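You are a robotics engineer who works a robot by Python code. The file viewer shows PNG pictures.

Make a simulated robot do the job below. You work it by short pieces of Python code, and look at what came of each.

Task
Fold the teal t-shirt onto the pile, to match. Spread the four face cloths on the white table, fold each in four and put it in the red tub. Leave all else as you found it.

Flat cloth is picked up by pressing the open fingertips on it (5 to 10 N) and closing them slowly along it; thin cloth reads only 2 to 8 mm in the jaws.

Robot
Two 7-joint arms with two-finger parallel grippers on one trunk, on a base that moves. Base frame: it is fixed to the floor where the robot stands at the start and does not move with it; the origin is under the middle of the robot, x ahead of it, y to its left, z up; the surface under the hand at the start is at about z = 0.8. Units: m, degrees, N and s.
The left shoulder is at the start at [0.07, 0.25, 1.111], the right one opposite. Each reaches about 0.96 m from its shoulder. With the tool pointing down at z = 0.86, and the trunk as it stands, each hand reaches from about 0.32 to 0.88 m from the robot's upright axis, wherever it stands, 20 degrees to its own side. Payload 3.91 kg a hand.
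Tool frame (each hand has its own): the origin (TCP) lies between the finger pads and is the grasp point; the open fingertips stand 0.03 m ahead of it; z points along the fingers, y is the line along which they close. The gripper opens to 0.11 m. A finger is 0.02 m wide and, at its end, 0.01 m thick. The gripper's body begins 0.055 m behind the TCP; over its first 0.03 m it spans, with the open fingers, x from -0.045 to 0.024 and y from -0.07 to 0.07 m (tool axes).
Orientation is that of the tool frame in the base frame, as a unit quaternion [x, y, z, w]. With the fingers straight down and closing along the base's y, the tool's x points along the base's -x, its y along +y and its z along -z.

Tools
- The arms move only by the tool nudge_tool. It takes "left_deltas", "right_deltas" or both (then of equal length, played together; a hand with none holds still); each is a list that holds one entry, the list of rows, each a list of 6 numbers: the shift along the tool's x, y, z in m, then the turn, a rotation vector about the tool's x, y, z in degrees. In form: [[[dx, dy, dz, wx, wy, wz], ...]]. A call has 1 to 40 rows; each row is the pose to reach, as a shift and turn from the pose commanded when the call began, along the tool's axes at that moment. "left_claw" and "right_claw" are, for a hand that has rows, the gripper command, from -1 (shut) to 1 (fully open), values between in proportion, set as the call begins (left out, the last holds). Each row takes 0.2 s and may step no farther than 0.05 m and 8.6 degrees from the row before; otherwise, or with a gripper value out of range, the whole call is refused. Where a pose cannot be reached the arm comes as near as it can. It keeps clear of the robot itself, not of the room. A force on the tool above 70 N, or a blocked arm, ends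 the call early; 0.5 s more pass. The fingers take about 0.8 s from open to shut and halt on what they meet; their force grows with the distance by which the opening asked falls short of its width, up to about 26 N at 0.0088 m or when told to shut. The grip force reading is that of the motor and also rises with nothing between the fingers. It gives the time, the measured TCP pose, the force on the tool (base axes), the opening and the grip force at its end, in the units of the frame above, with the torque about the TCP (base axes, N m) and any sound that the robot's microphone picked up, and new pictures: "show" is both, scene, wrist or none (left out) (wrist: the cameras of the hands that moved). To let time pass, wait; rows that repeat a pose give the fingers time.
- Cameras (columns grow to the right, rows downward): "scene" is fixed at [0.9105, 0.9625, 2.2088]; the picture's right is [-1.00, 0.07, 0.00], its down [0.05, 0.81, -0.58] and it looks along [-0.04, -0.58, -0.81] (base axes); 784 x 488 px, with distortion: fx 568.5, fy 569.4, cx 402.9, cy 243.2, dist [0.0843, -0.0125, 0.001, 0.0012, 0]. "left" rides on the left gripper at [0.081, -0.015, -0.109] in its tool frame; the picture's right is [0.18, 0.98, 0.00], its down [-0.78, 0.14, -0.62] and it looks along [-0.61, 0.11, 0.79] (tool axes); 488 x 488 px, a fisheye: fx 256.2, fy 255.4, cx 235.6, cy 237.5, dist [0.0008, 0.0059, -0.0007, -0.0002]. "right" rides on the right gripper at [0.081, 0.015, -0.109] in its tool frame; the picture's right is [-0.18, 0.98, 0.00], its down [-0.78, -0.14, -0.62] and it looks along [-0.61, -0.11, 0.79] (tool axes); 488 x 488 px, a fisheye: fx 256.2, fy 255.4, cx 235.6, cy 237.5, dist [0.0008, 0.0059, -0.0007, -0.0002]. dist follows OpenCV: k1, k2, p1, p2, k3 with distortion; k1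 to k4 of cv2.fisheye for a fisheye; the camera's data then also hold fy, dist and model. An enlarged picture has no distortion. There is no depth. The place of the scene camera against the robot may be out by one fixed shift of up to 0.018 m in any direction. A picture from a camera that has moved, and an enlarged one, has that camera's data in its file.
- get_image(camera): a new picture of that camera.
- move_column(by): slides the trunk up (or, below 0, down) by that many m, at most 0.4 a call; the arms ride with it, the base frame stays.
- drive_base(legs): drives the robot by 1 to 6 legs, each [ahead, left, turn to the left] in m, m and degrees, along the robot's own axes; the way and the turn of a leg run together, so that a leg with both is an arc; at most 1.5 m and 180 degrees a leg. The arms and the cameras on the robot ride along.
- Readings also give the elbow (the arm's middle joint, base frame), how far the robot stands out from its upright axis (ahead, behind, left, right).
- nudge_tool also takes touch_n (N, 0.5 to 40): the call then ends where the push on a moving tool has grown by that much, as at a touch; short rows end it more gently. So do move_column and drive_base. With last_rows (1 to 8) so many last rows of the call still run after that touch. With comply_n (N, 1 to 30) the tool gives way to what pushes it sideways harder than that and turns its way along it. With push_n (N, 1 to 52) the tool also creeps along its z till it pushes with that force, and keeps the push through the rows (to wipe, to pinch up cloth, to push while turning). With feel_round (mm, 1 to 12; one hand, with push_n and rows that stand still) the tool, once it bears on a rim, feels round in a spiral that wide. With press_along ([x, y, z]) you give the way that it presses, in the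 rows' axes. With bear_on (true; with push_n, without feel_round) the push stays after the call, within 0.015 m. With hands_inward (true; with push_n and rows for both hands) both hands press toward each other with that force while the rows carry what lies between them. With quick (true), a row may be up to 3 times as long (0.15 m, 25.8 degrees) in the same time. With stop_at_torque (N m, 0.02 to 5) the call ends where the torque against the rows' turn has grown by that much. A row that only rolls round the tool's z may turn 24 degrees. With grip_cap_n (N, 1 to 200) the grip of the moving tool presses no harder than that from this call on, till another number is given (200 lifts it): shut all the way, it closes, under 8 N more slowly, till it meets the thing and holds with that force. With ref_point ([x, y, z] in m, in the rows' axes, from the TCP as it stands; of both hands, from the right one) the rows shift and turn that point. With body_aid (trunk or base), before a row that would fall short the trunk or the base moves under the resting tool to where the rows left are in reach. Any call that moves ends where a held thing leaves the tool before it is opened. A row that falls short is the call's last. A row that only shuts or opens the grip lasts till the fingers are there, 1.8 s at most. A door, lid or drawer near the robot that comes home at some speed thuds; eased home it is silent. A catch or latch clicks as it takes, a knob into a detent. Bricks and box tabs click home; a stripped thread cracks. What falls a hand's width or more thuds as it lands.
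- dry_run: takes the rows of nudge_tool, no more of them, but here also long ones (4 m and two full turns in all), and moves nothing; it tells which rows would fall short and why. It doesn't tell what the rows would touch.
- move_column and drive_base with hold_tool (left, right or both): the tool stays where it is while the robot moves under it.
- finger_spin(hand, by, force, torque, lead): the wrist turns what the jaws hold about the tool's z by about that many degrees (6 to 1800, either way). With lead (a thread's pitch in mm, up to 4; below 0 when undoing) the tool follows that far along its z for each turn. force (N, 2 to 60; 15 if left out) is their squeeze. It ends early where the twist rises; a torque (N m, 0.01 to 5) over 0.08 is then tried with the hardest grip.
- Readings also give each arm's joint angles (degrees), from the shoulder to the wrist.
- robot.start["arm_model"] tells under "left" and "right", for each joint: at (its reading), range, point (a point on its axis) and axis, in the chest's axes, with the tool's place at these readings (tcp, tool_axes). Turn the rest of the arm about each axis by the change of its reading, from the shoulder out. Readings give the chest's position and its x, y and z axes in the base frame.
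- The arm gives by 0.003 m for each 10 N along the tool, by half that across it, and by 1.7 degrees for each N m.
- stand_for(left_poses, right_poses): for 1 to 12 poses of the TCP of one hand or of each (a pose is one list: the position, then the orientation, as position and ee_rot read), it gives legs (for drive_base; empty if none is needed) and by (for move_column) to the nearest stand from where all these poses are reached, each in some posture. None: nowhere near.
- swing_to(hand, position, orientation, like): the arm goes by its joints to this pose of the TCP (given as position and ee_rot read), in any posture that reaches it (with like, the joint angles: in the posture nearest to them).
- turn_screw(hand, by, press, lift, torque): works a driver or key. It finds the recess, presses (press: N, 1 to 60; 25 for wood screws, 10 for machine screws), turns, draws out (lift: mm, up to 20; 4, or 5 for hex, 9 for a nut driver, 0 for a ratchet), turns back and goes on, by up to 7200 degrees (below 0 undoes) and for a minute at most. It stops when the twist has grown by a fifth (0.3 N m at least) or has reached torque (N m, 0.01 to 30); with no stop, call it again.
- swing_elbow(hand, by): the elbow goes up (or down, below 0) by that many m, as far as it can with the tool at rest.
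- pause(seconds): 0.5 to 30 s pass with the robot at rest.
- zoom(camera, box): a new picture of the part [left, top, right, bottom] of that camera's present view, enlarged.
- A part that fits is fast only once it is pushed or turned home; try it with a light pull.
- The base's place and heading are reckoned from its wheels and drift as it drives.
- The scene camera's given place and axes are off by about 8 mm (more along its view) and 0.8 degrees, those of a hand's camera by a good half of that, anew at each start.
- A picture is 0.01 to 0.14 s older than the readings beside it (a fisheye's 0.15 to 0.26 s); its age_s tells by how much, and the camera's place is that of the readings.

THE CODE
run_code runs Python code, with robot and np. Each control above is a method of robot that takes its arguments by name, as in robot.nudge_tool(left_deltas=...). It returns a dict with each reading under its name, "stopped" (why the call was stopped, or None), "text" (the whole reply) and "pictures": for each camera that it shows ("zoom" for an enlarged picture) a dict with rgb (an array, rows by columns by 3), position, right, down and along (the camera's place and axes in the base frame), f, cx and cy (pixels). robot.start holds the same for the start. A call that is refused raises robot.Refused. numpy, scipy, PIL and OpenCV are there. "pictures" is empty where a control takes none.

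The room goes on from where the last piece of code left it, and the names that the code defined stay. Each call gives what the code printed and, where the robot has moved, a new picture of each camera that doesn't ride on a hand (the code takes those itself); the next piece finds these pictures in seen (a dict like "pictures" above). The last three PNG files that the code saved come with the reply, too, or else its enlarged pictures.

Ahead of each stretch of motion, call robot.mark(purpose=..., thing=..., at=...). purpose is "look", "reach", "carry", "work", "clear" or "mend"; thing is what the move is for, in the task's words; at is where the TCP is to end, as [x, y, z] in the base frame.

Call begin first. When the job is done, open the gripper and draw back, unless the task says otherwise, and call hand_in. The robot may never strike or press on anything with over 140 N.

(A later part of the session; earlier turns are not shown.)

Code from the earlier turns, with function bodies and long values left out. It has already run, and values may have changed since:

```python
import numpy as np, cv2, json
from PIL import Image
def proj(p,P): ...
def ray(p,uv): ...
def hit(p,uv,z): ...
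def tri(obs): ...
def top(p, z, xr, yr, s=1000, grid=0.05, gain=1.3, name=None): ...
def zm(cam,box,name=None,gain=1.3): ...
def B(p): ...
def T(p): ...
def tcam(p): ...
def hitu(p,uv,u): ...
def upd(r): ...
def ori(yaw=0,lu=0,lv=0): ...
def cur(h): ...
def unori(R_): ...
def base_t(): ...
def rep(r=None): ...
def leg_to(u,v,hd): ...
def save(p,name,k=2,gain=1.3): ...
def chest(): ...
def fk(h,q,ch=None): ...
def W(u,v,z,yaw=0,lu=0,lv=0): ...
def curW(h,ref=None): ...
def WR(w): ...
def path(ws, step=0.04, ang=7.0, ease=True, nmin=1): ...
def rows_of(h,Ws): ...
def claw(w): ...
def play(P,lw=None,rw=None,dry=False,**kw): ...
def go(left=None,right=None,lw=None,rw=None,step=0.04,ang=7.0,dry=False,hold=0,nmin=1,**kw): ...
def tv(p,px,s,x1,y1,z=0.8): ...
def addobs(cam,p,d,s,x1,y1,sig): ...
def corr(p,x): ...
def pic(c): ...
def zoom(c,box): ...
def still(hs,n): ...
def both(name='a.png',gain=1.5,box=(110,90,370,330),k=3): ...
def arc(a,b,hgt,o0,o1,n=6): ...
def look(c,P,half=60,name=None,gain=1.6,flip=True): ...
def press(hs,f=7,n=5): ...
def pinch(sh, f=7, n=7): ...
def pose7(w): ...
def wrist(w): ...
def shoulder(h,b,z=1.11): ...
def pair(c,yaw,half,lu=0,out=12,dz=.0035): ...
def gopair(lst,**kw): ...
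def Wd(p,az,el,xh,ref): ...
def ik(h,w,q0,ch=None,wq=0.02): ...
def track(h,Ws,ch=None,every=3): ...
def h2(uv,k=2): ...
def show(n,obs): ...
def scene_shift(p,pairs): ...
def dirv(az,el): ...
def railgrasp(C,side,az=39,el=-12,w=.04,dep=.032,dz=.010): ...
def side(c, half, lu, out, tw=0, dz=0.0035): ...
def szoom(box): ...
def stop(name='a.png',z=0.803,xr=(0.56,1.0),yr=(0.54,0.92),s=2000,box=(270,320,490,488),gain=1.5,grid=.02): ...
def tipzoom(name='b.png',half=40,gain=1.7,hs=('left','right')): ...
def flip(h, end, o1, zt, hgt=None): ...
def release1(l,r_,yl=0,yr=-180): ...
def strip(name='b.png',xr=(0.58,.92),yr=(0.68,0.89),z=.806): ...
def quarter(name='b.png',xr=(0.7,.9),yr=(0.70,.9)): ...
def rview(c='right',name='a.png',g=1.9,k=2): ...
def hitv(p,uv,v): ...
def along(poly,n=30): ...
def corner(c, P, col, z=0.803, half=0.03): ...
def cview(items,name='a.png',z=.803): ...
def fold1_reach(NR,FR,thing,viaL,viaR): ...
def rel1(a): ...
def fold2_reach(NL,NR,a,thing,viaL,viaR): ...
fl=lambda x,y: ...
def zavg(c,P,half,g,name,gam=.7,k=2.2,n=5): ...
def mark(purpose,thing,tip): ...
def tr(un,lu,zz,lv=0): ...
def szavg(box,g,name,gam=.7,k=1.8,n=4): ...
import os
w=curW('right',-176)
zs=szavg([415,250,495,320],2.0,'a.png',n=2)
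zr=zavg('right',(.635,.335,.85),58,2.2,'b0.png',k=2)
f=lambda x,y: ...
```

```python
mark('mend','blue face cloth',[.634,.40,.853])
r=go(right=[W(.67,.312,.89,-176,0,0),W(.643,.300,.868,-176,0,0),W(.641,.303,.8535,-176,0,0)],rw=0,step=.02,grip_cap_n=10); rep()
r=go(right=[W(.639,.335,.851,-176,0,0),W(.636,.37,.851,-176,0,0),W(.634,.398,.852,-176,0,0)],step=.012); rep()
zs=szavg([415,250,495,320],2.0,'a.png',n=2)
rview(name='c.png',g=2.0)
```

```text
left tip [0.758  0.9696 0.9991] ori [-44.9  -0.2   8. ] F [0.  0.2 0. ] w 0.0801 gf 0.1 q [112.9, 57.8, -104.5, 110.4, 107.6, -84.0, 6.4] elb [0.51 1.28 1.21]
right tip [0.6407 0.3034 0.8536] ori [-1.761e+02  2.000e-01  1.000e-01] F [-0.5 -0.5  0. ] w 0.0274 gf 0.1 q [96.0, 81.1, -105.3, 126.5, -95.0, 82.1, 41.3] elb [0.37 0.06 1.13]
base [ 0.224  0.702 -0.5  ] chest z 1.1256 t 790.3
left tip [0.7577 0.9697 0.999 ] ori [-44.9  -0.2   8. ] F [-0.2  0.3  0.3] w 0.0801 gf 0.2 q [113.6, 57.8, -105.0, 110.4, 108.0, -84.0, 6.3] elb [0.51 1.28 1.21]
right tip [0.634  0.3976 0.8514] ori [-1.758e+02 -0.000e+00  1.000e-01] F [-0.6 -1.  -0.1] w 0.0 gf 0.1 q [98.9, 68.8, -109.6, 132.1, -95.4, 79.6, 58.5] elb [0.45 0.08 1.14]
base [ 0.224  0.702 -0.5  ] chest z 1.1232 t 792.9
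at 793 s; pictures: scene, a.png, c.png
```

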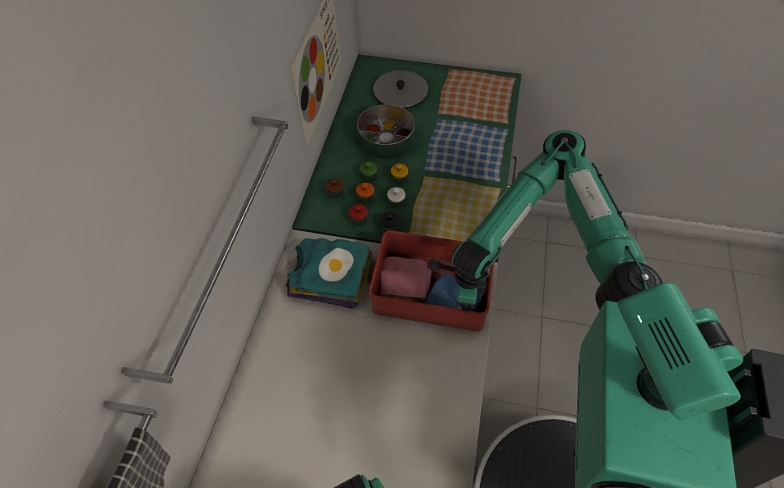

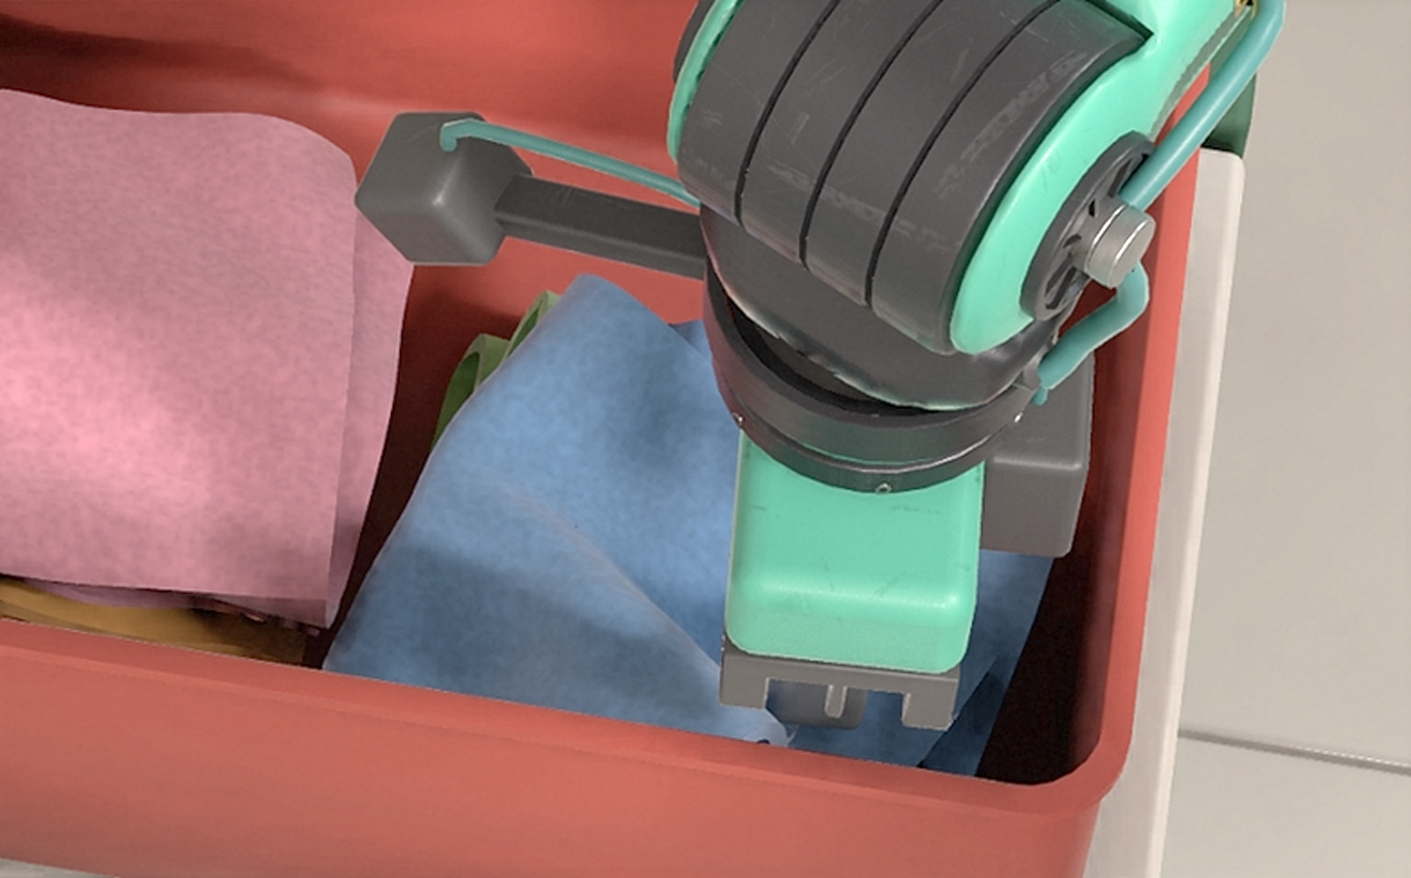

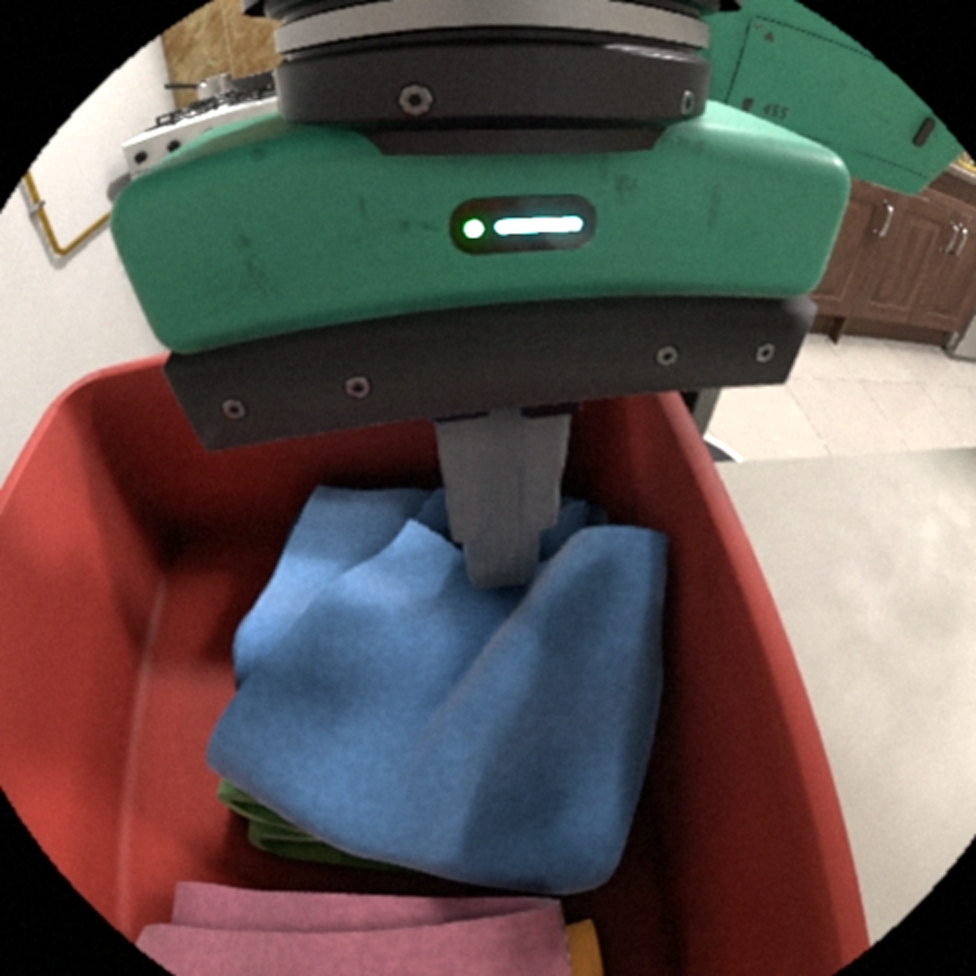

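```python
mark('mend','blue face cloth',[.636,.303,.85])
r=go(right=[W(.634,.385,.849,-176,0,0),W(.635,.35,.848,-176,0,0)],step=.012); rep()
szavg([415,250,495,320],2.0,'b.png',n=1)
rview(name='c.png',g=2.0)
```

```text
left tip [0.7579 0.9697 0.9992] ori [-44.9  -0.3   8. ] F [-0.1  0.1  0.3] w 0.0801 gf 0.1 q [113.6, 57.7, -105.0, 110.3, 108.0, -84.0, 6.3] elb [0.51 1.28 1.21]
right tip [0.6347 0.3503 0.8484] ori [-176.1   -0.3   -0.2] F [-0.3  0.1 -0.1] w 0.0 gf 0.0 q [98.5, 76.1, -109.1, 130.2, -95.9, 80.0, 50.0] elb [0.4  0.07 1.13]
base [ 0.224  0.702 -0.5  ] chest z 1.1232 t 794.3
at 794 s; pictures: scene, b.png, c.png
```

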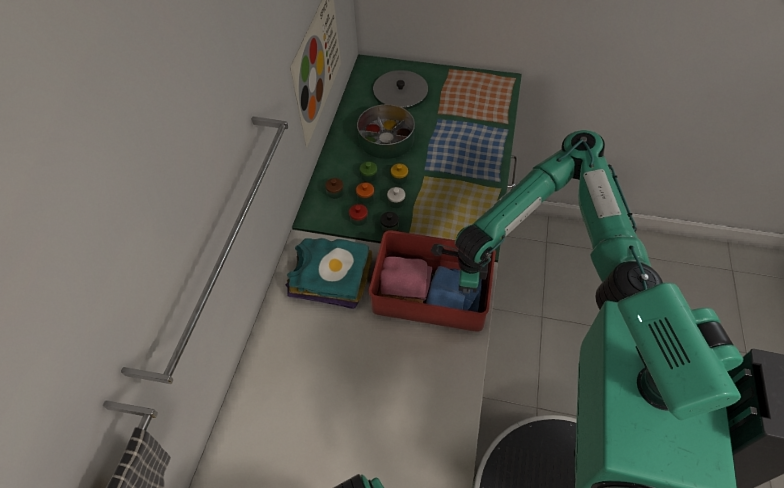

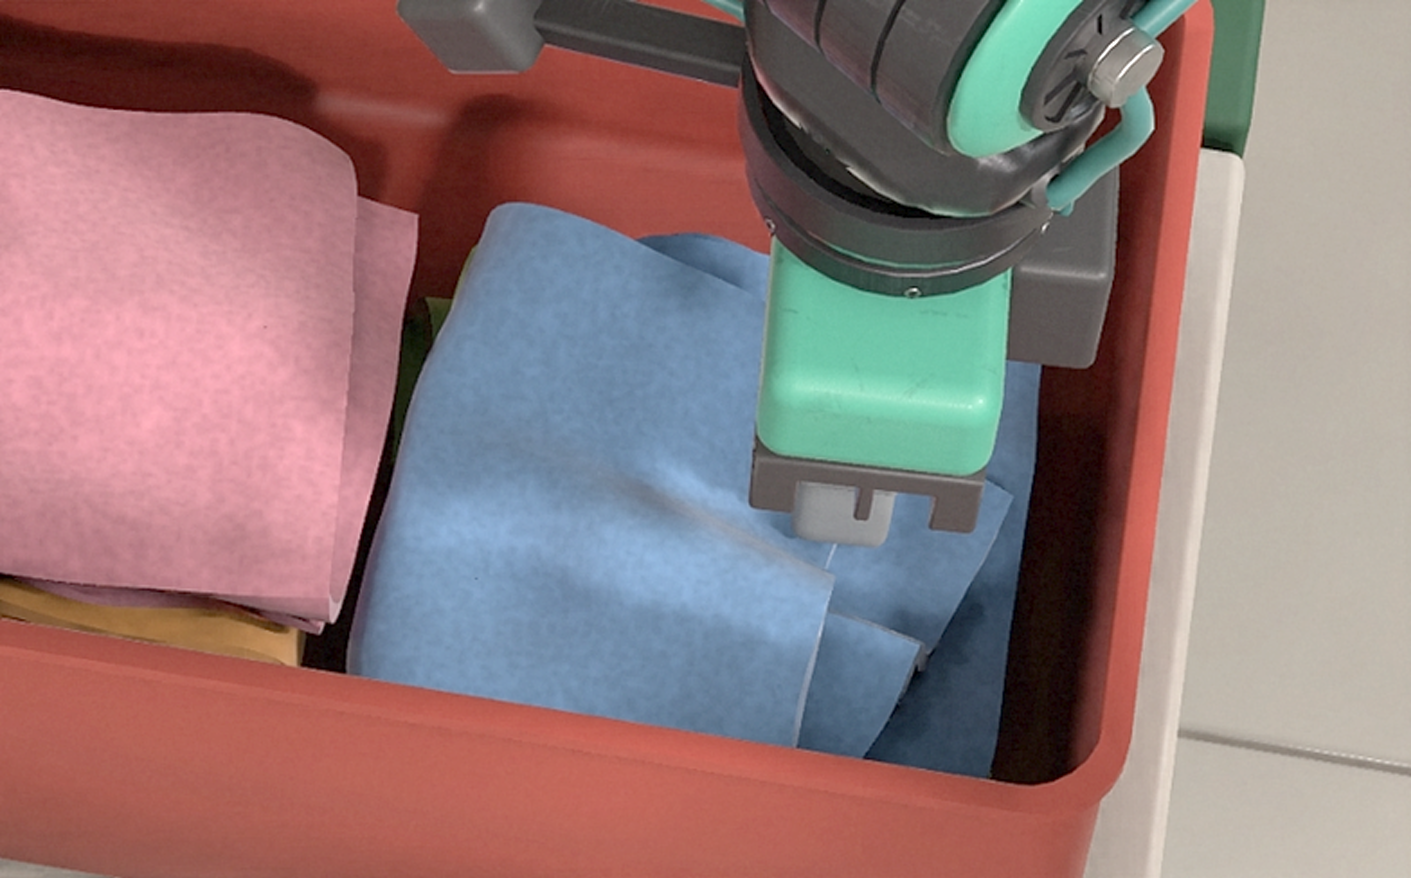

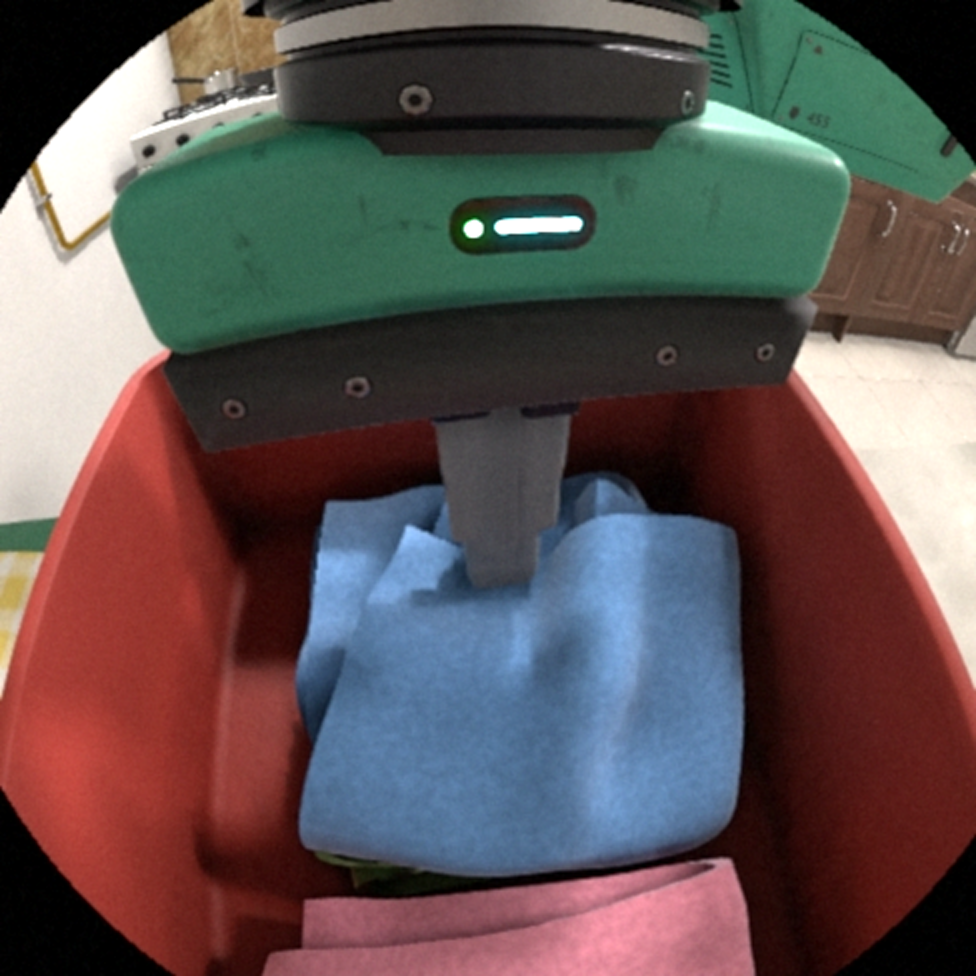

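```python
r=go(right=[W(.634,.325,.849,-176,0,0),W(.633,.303,.85,-176,0,0)],step=.012); rep()
zs=szavg([415,250,495,320],2.0,'b.png',n=2)
rview(name='c.png',g=2.0)
```

```text
left tip [0.7581 0.9697 0.9992] ori [-44.9  -0.3   8. ] F [-0.1  0.3  0.1] w 0.0801 gf 0.1 q [113.6, 57.7, -105.0, 110.3, 108.0, -84.0, 6.3] elb [0.51 1.28 1.21]
right tip [0.6333 0.3027 0.8499] ori [-1.761e+02  4.000e-01 -1.000e-01] F [-0.3 -0.2 -0.1] w 0.0 gf 0.1 q [98.3, 82.1, -108.1, 127.4, -95.0, 81.6, 41.1] elb [0.36 0.06 1.13]
base [ 0.224  0.702 -0.5  ] chest z 1.1232 t 795.8
at 796 s; pictures: scene, b.png, c.png
```

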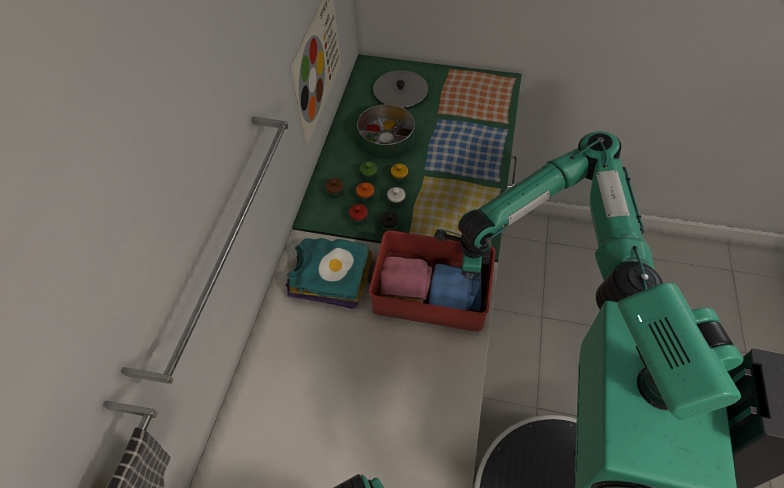

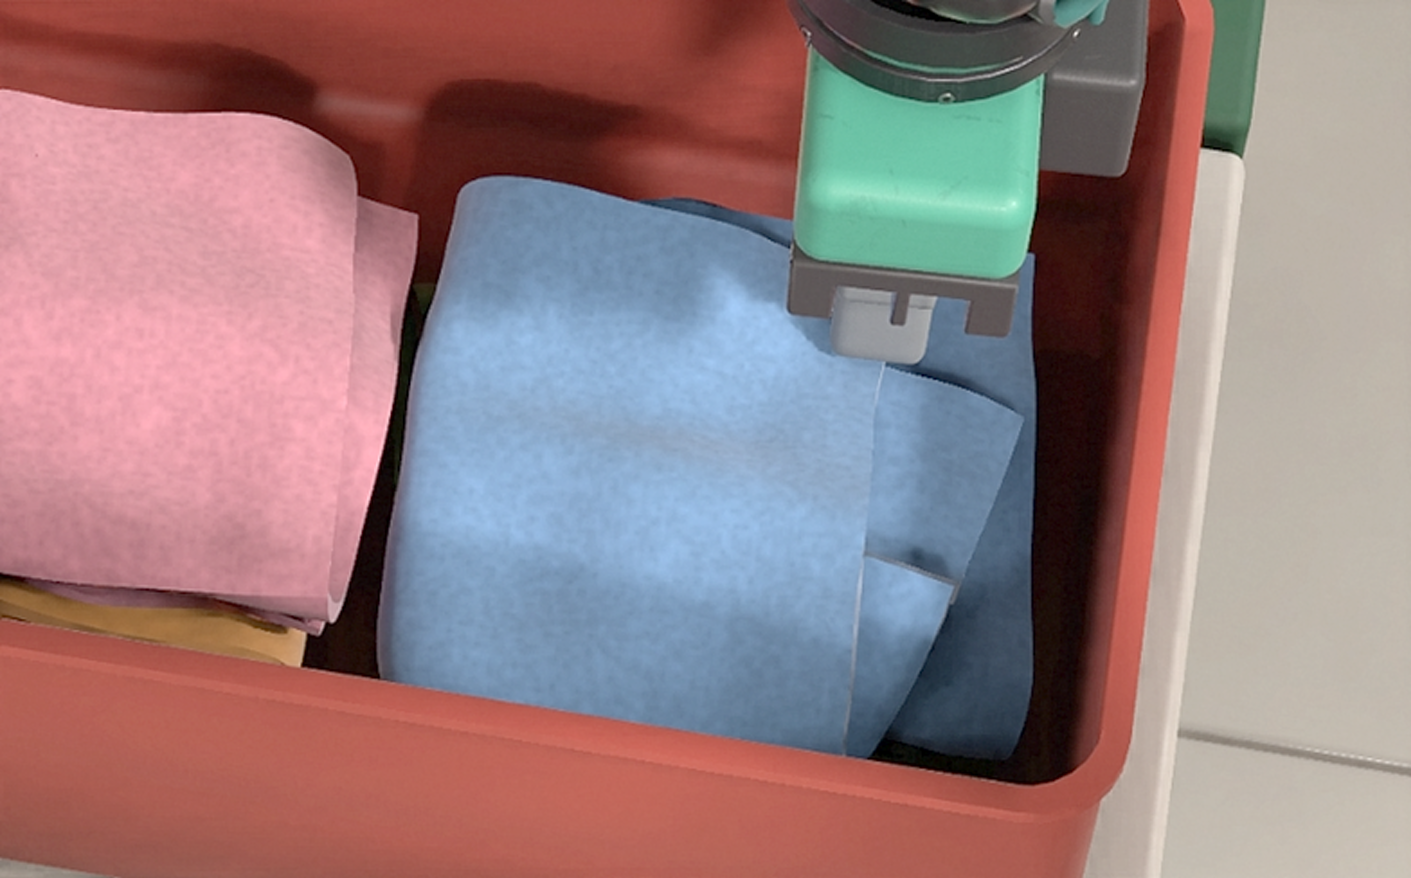

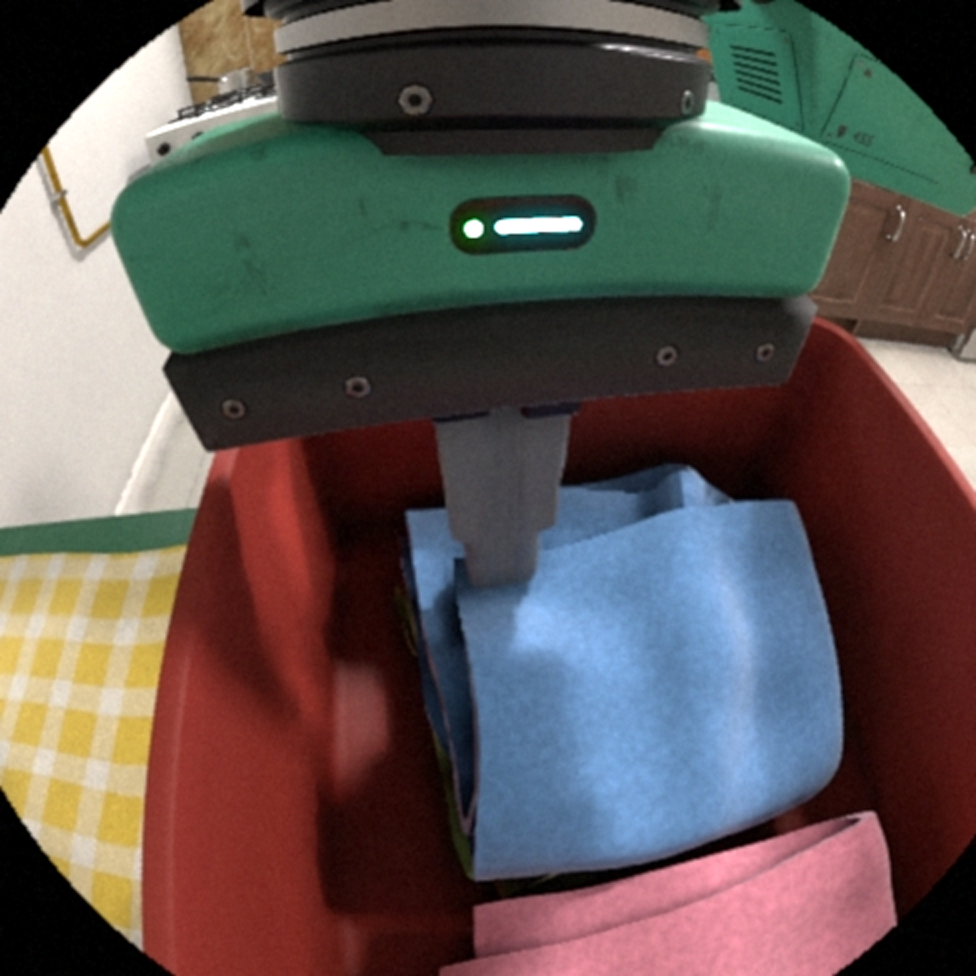

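```python
for k,(x,y,zz) in {'c2':(1022,414,.844),'c3':(1033,256,.836),'ruck2':(952,584,.86),'ruck2 in':(866,552,.86),'l1 end':(876,450,.855)}.items():
    print(k,hit(zs,(x/1.8,y/1.8),zz).round(3))
mark('mend','blue face cloth',[.612,.31,.845])
r=go(right=[W(.632,.304,.866,-176,0,0),W(.618,.33,.874,-176,2,0),W(.612,.341,.862,-176,3,0),W(.612,.341,.8455,-176,3,0)],step=.014); rep()
szavg([435,255,500,315],2.2,'a.png',n=2)
r=go(right=[W(.612,.324,.844,-176,3,0)],step=.008); rep()
zs=szavg([435,255,500,315],2.2,'b.png',n=2)
rview(name='c.png',g=2.0)
```

```text
c2 [0.595 0.32  0.844]
c3 [0.597 0.273 0.836]
ruck2 [0.605 0.375 0.86 ]
ruck2 in [0.624 0.37  0.86 ]
l1 end [0.625 0.342 0.855]
left tip [0.758  0.9697 0.9993] ori [-44.9  -0.4   8. ] F [-0.   0.1  0. ] w 0.0801 gf 0.1 q [113.6, 57.7, -105.0, 110.4, 108.0, -84.0, 6.3] elb [0.51 1.28 1.21]
right tip [0.612  0.341  0.8453] ori [-1.76e+02  2.80e+00  1.00e-01] F [-0.6 -0.4  0. ] w 0.0 gf 0.1 q [98.4, 78.3, -109.8, 131.4, -94.4, 81.9, 48.5] elb [0.38 0.06 1.13]
base [ 0.224  0.702 -0.5  ] chest z 1.1234 t 797.5
left tip [0.758  0.9698 0.9992] ori [-44.9  -0.3   8. ] F [0.1 0.1 0. ] w 0.0801 gf 0.1 q [113.5, 57.7, -105.0, 110.3, 108.0, -84.0, 6.3] elb [0.51 1.28 1.21]
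right tip [0.6119 0.324  0.8439] ori [-176.     2.8   -0. ] F [-0.5  0.2 -0.2] w 0.0 gf 0.1 q [98.2, 80.7, -109.5, 130.5, -94.5, 82.2, 45.3] elb [0.37 0.06 1.13]
base [ 0.224  0.702 -0.5  ] chest z 1.1234 t 798.7
at 799 s; pictures: scene, a.png, b.png, c.png
```

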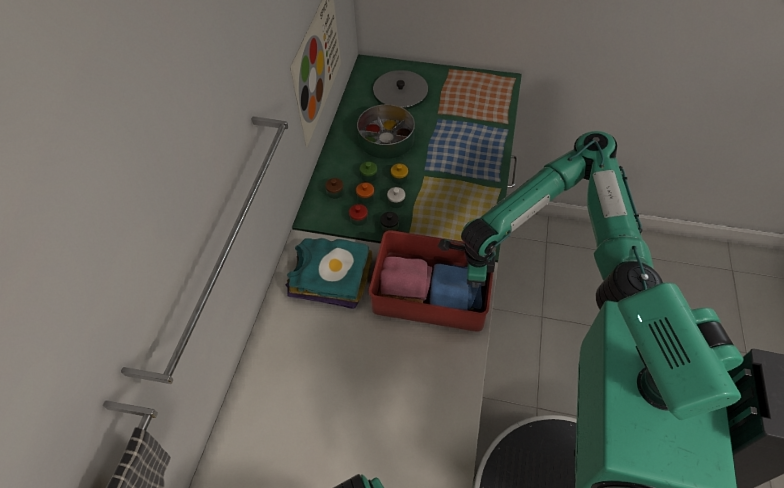

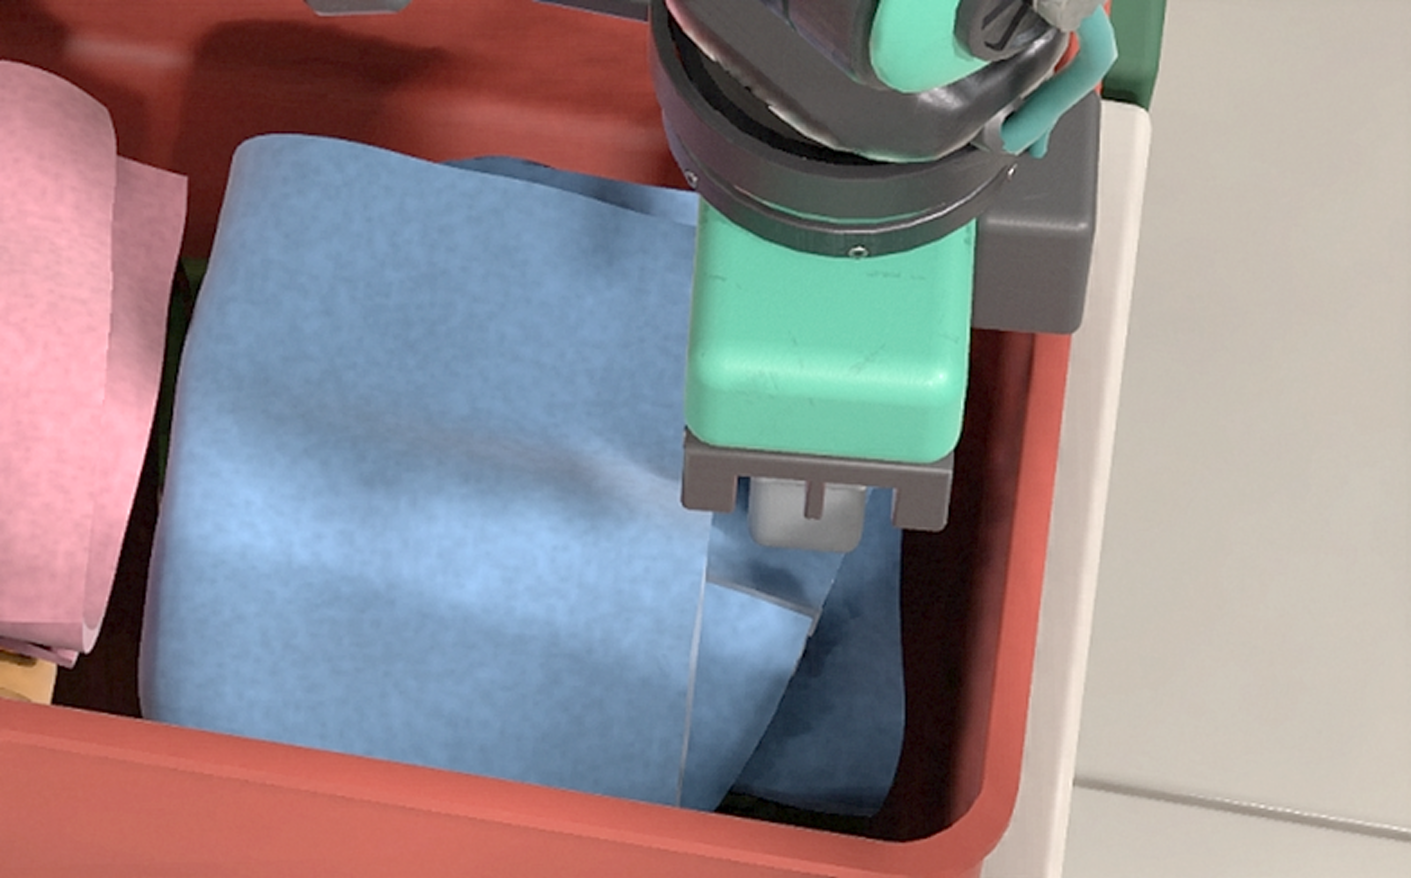

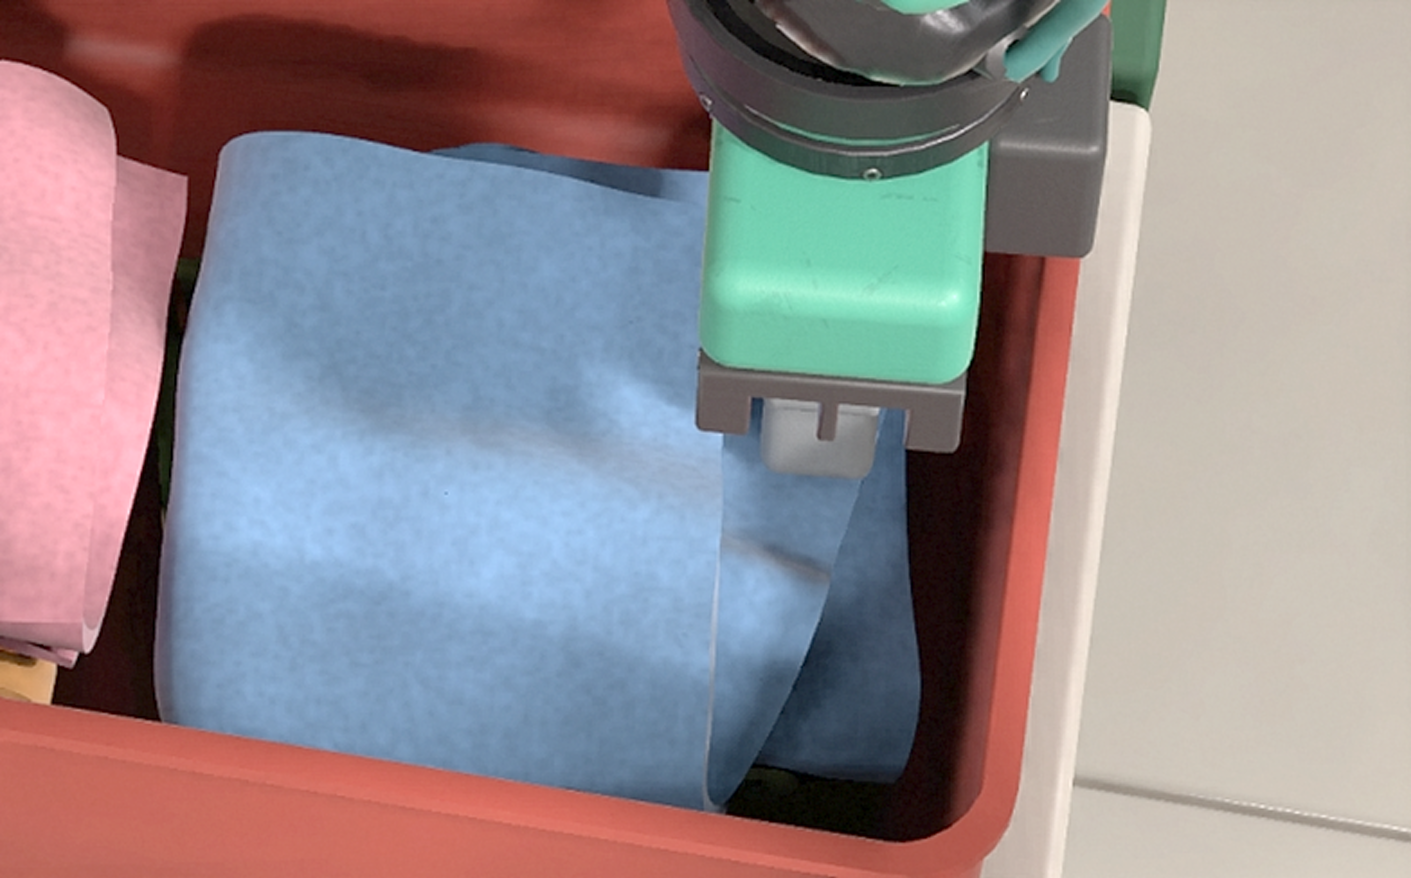

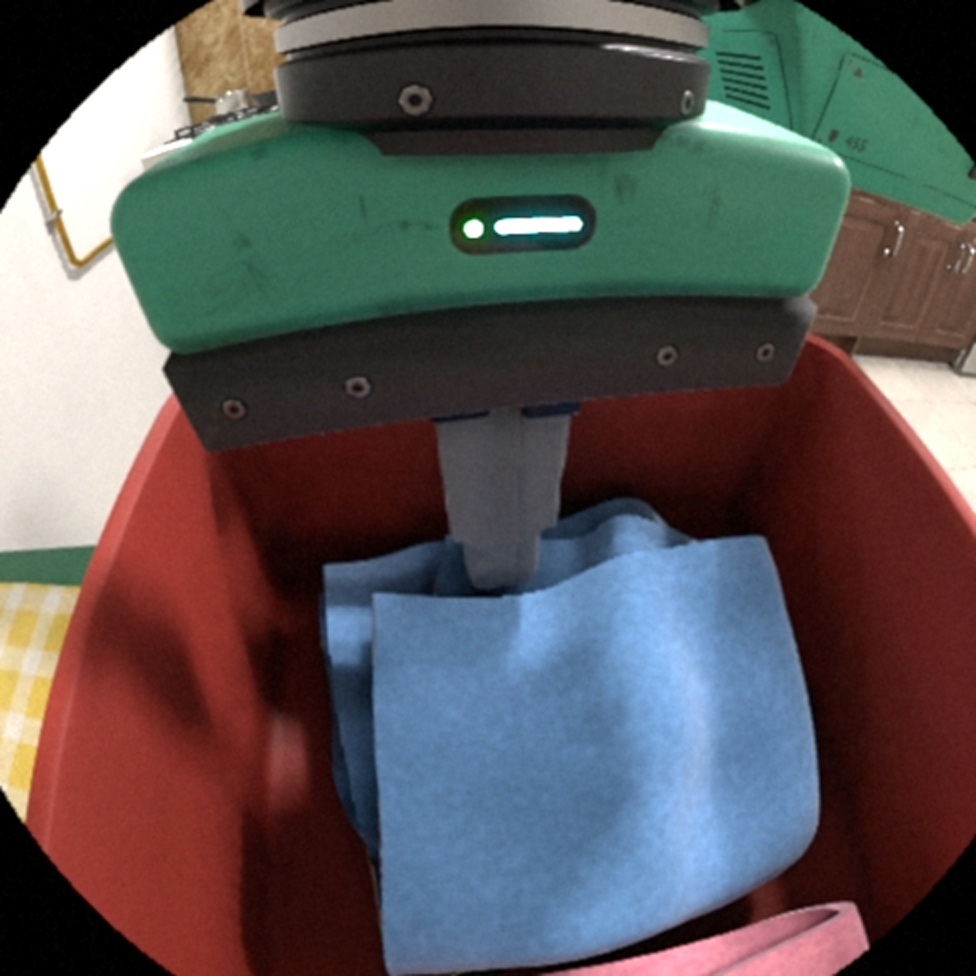

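```python
r=go(right=[W(.613,.302,.8445,-176,3,0)],step=.007); rep()
zs=szavg([435,255,500,315],2.2,'b.png',n=2)
rview(name='c.png',g=2.0)
```

```text
left tip [0.758  0.9696 0.9993] ori [-44.9  -0.4   8. ] F [-0.   0.1  0. ] w 0.0801 gf 0.0 q [113.5, 57.7, -105.0, 110.3, 108.0, -84.0, 6.3] elb [0.51 1.28 1.21]
right tip [0.6135 0.302  0.8443] ori [-1.759e+02  3.200e+00  1.000e-01] F [-0.6 -0.4  0. ] w 0.0 gf 0.1 q [98.0, 83.0, -108.9, 128.5, -93.9, 83.1, 41.0] elb [0.35 0.06 1.13]
base [ 0.224  0.702 -0.5  ] chest z 1.1234 t 800.0
at 800 s; pictures: scene, b.png, c.png
```

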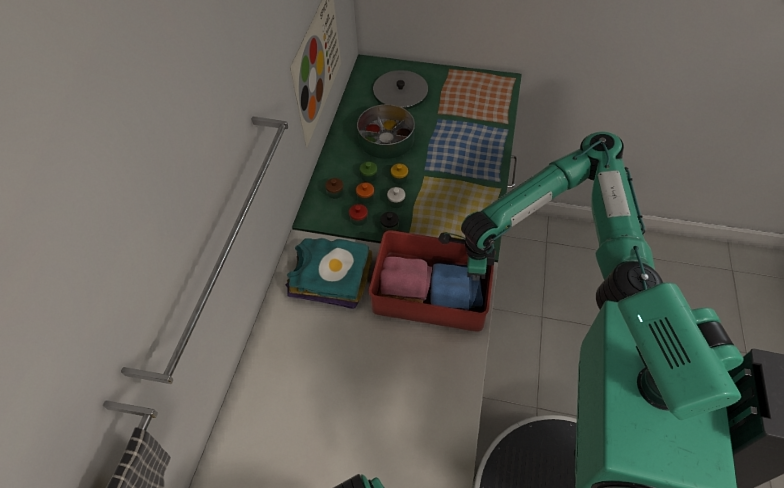

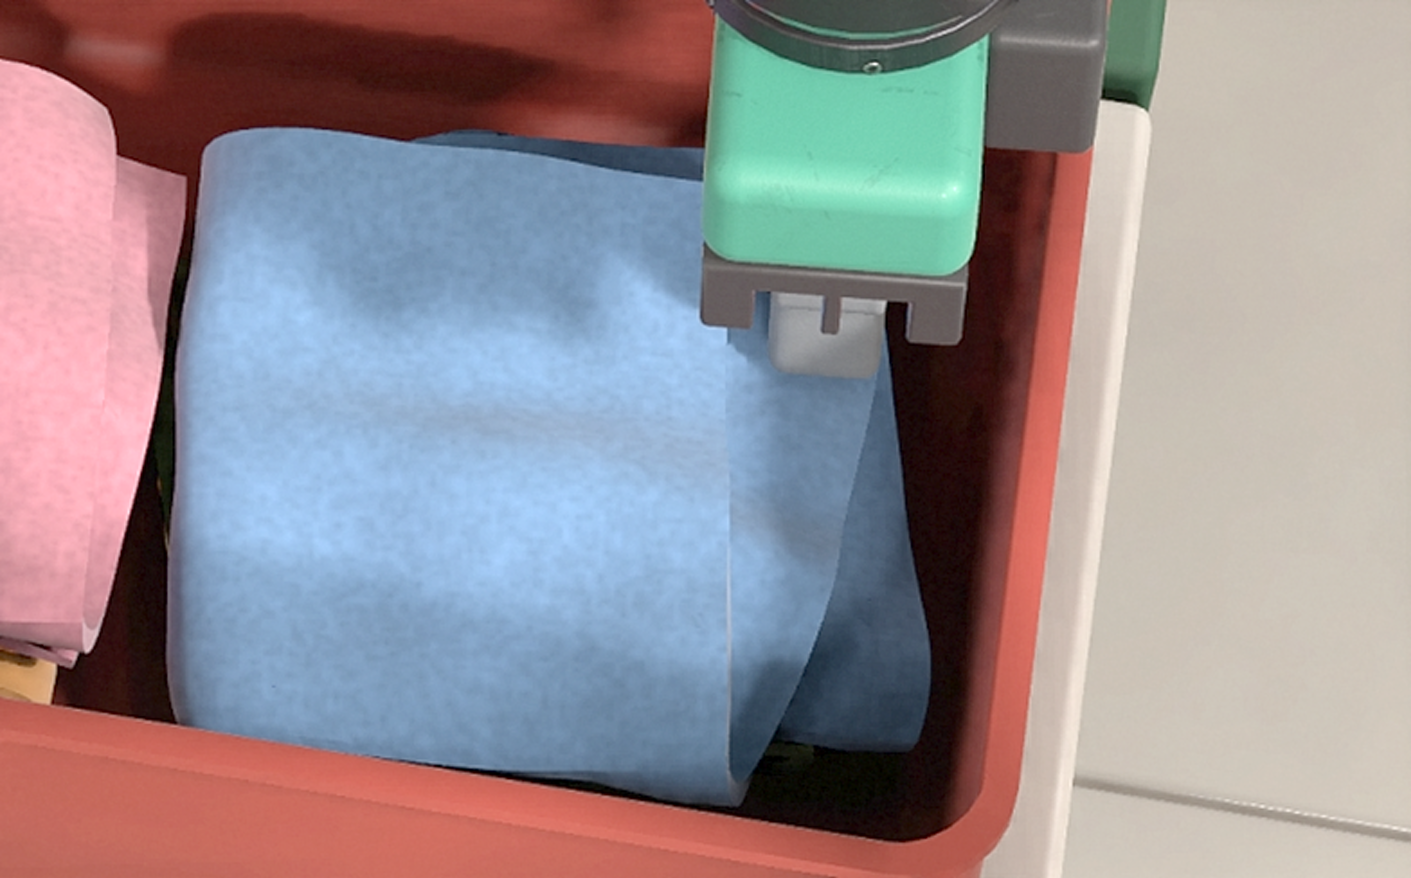

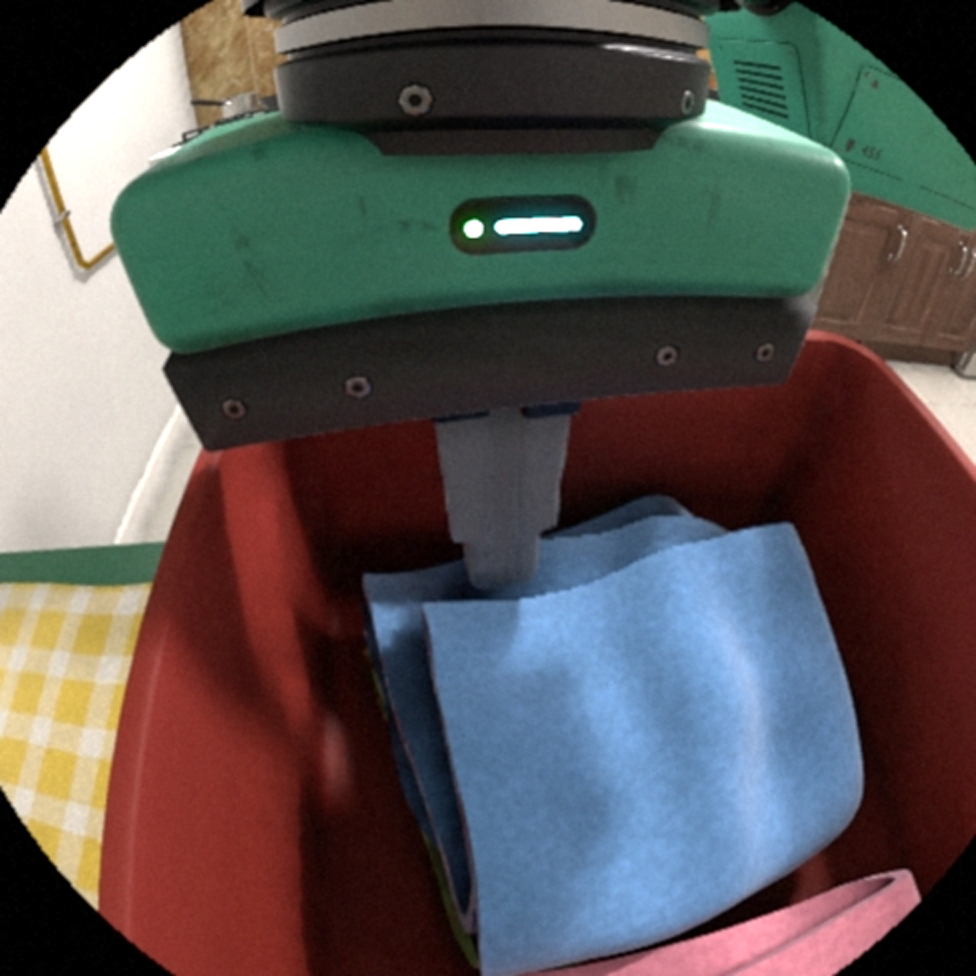

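```python
REDO=False
mark('clear','red tub',[.70,.45,.985])
Rw=[W(.615,.302,.875,-174,3,0),W(.635,.335,.94,-150,2,0),W(.70,.45,.985,-90,0,0)]
r=go(right=Rw,dry=True)
if 'short' not in r['text']:
    r=go(right=Rw[:1],step=.02)
    r=go(right=Rw[1:],rw=.10,ang=8,grip_cap_n=200); rep()
    zr=zavg('right',(.665,.345,.83),72,2.3,'b0.png',k=2.4); Image.open('b0.png').rotate(180).save('a.png')
    zr2=zavg('right',(.80,.345,.83),72,2.3,'b0.png',k=2.4); Image.open('b0.png').rotate(180).save('b.png'); os.remove('b0.png')
    rview(name='c.png',g=1.8)
```

```text
14 rows: every row is in reach
left tip [0.7579 0.97   0.9994] ori [-44.9  -0.4   8. ] F [0.2 0.3 0.1] w 0.0801 gf 0.1 q [113.7, 57.8, -104.9, 110.4, 108.1, -84.2, 6.4] elb [0.51 1.28 1.21]
right tip [0.7007 0.4504 0.9851] ori [-90.1  -0.2   0.3] F [-0.3 -0.6 -0.2] w 0.1 gf 0.1 q [108.4, 56.1, -97.9, 120.7, -77.9, 91.3, -26.4] elb [0.51 0.13 1.2 ]
base [ 0.224  0.702 -0.5  ] chest z 1.1217 t 803.9
at 804 s; pictures: scene, a.png, b.png, c.png
```

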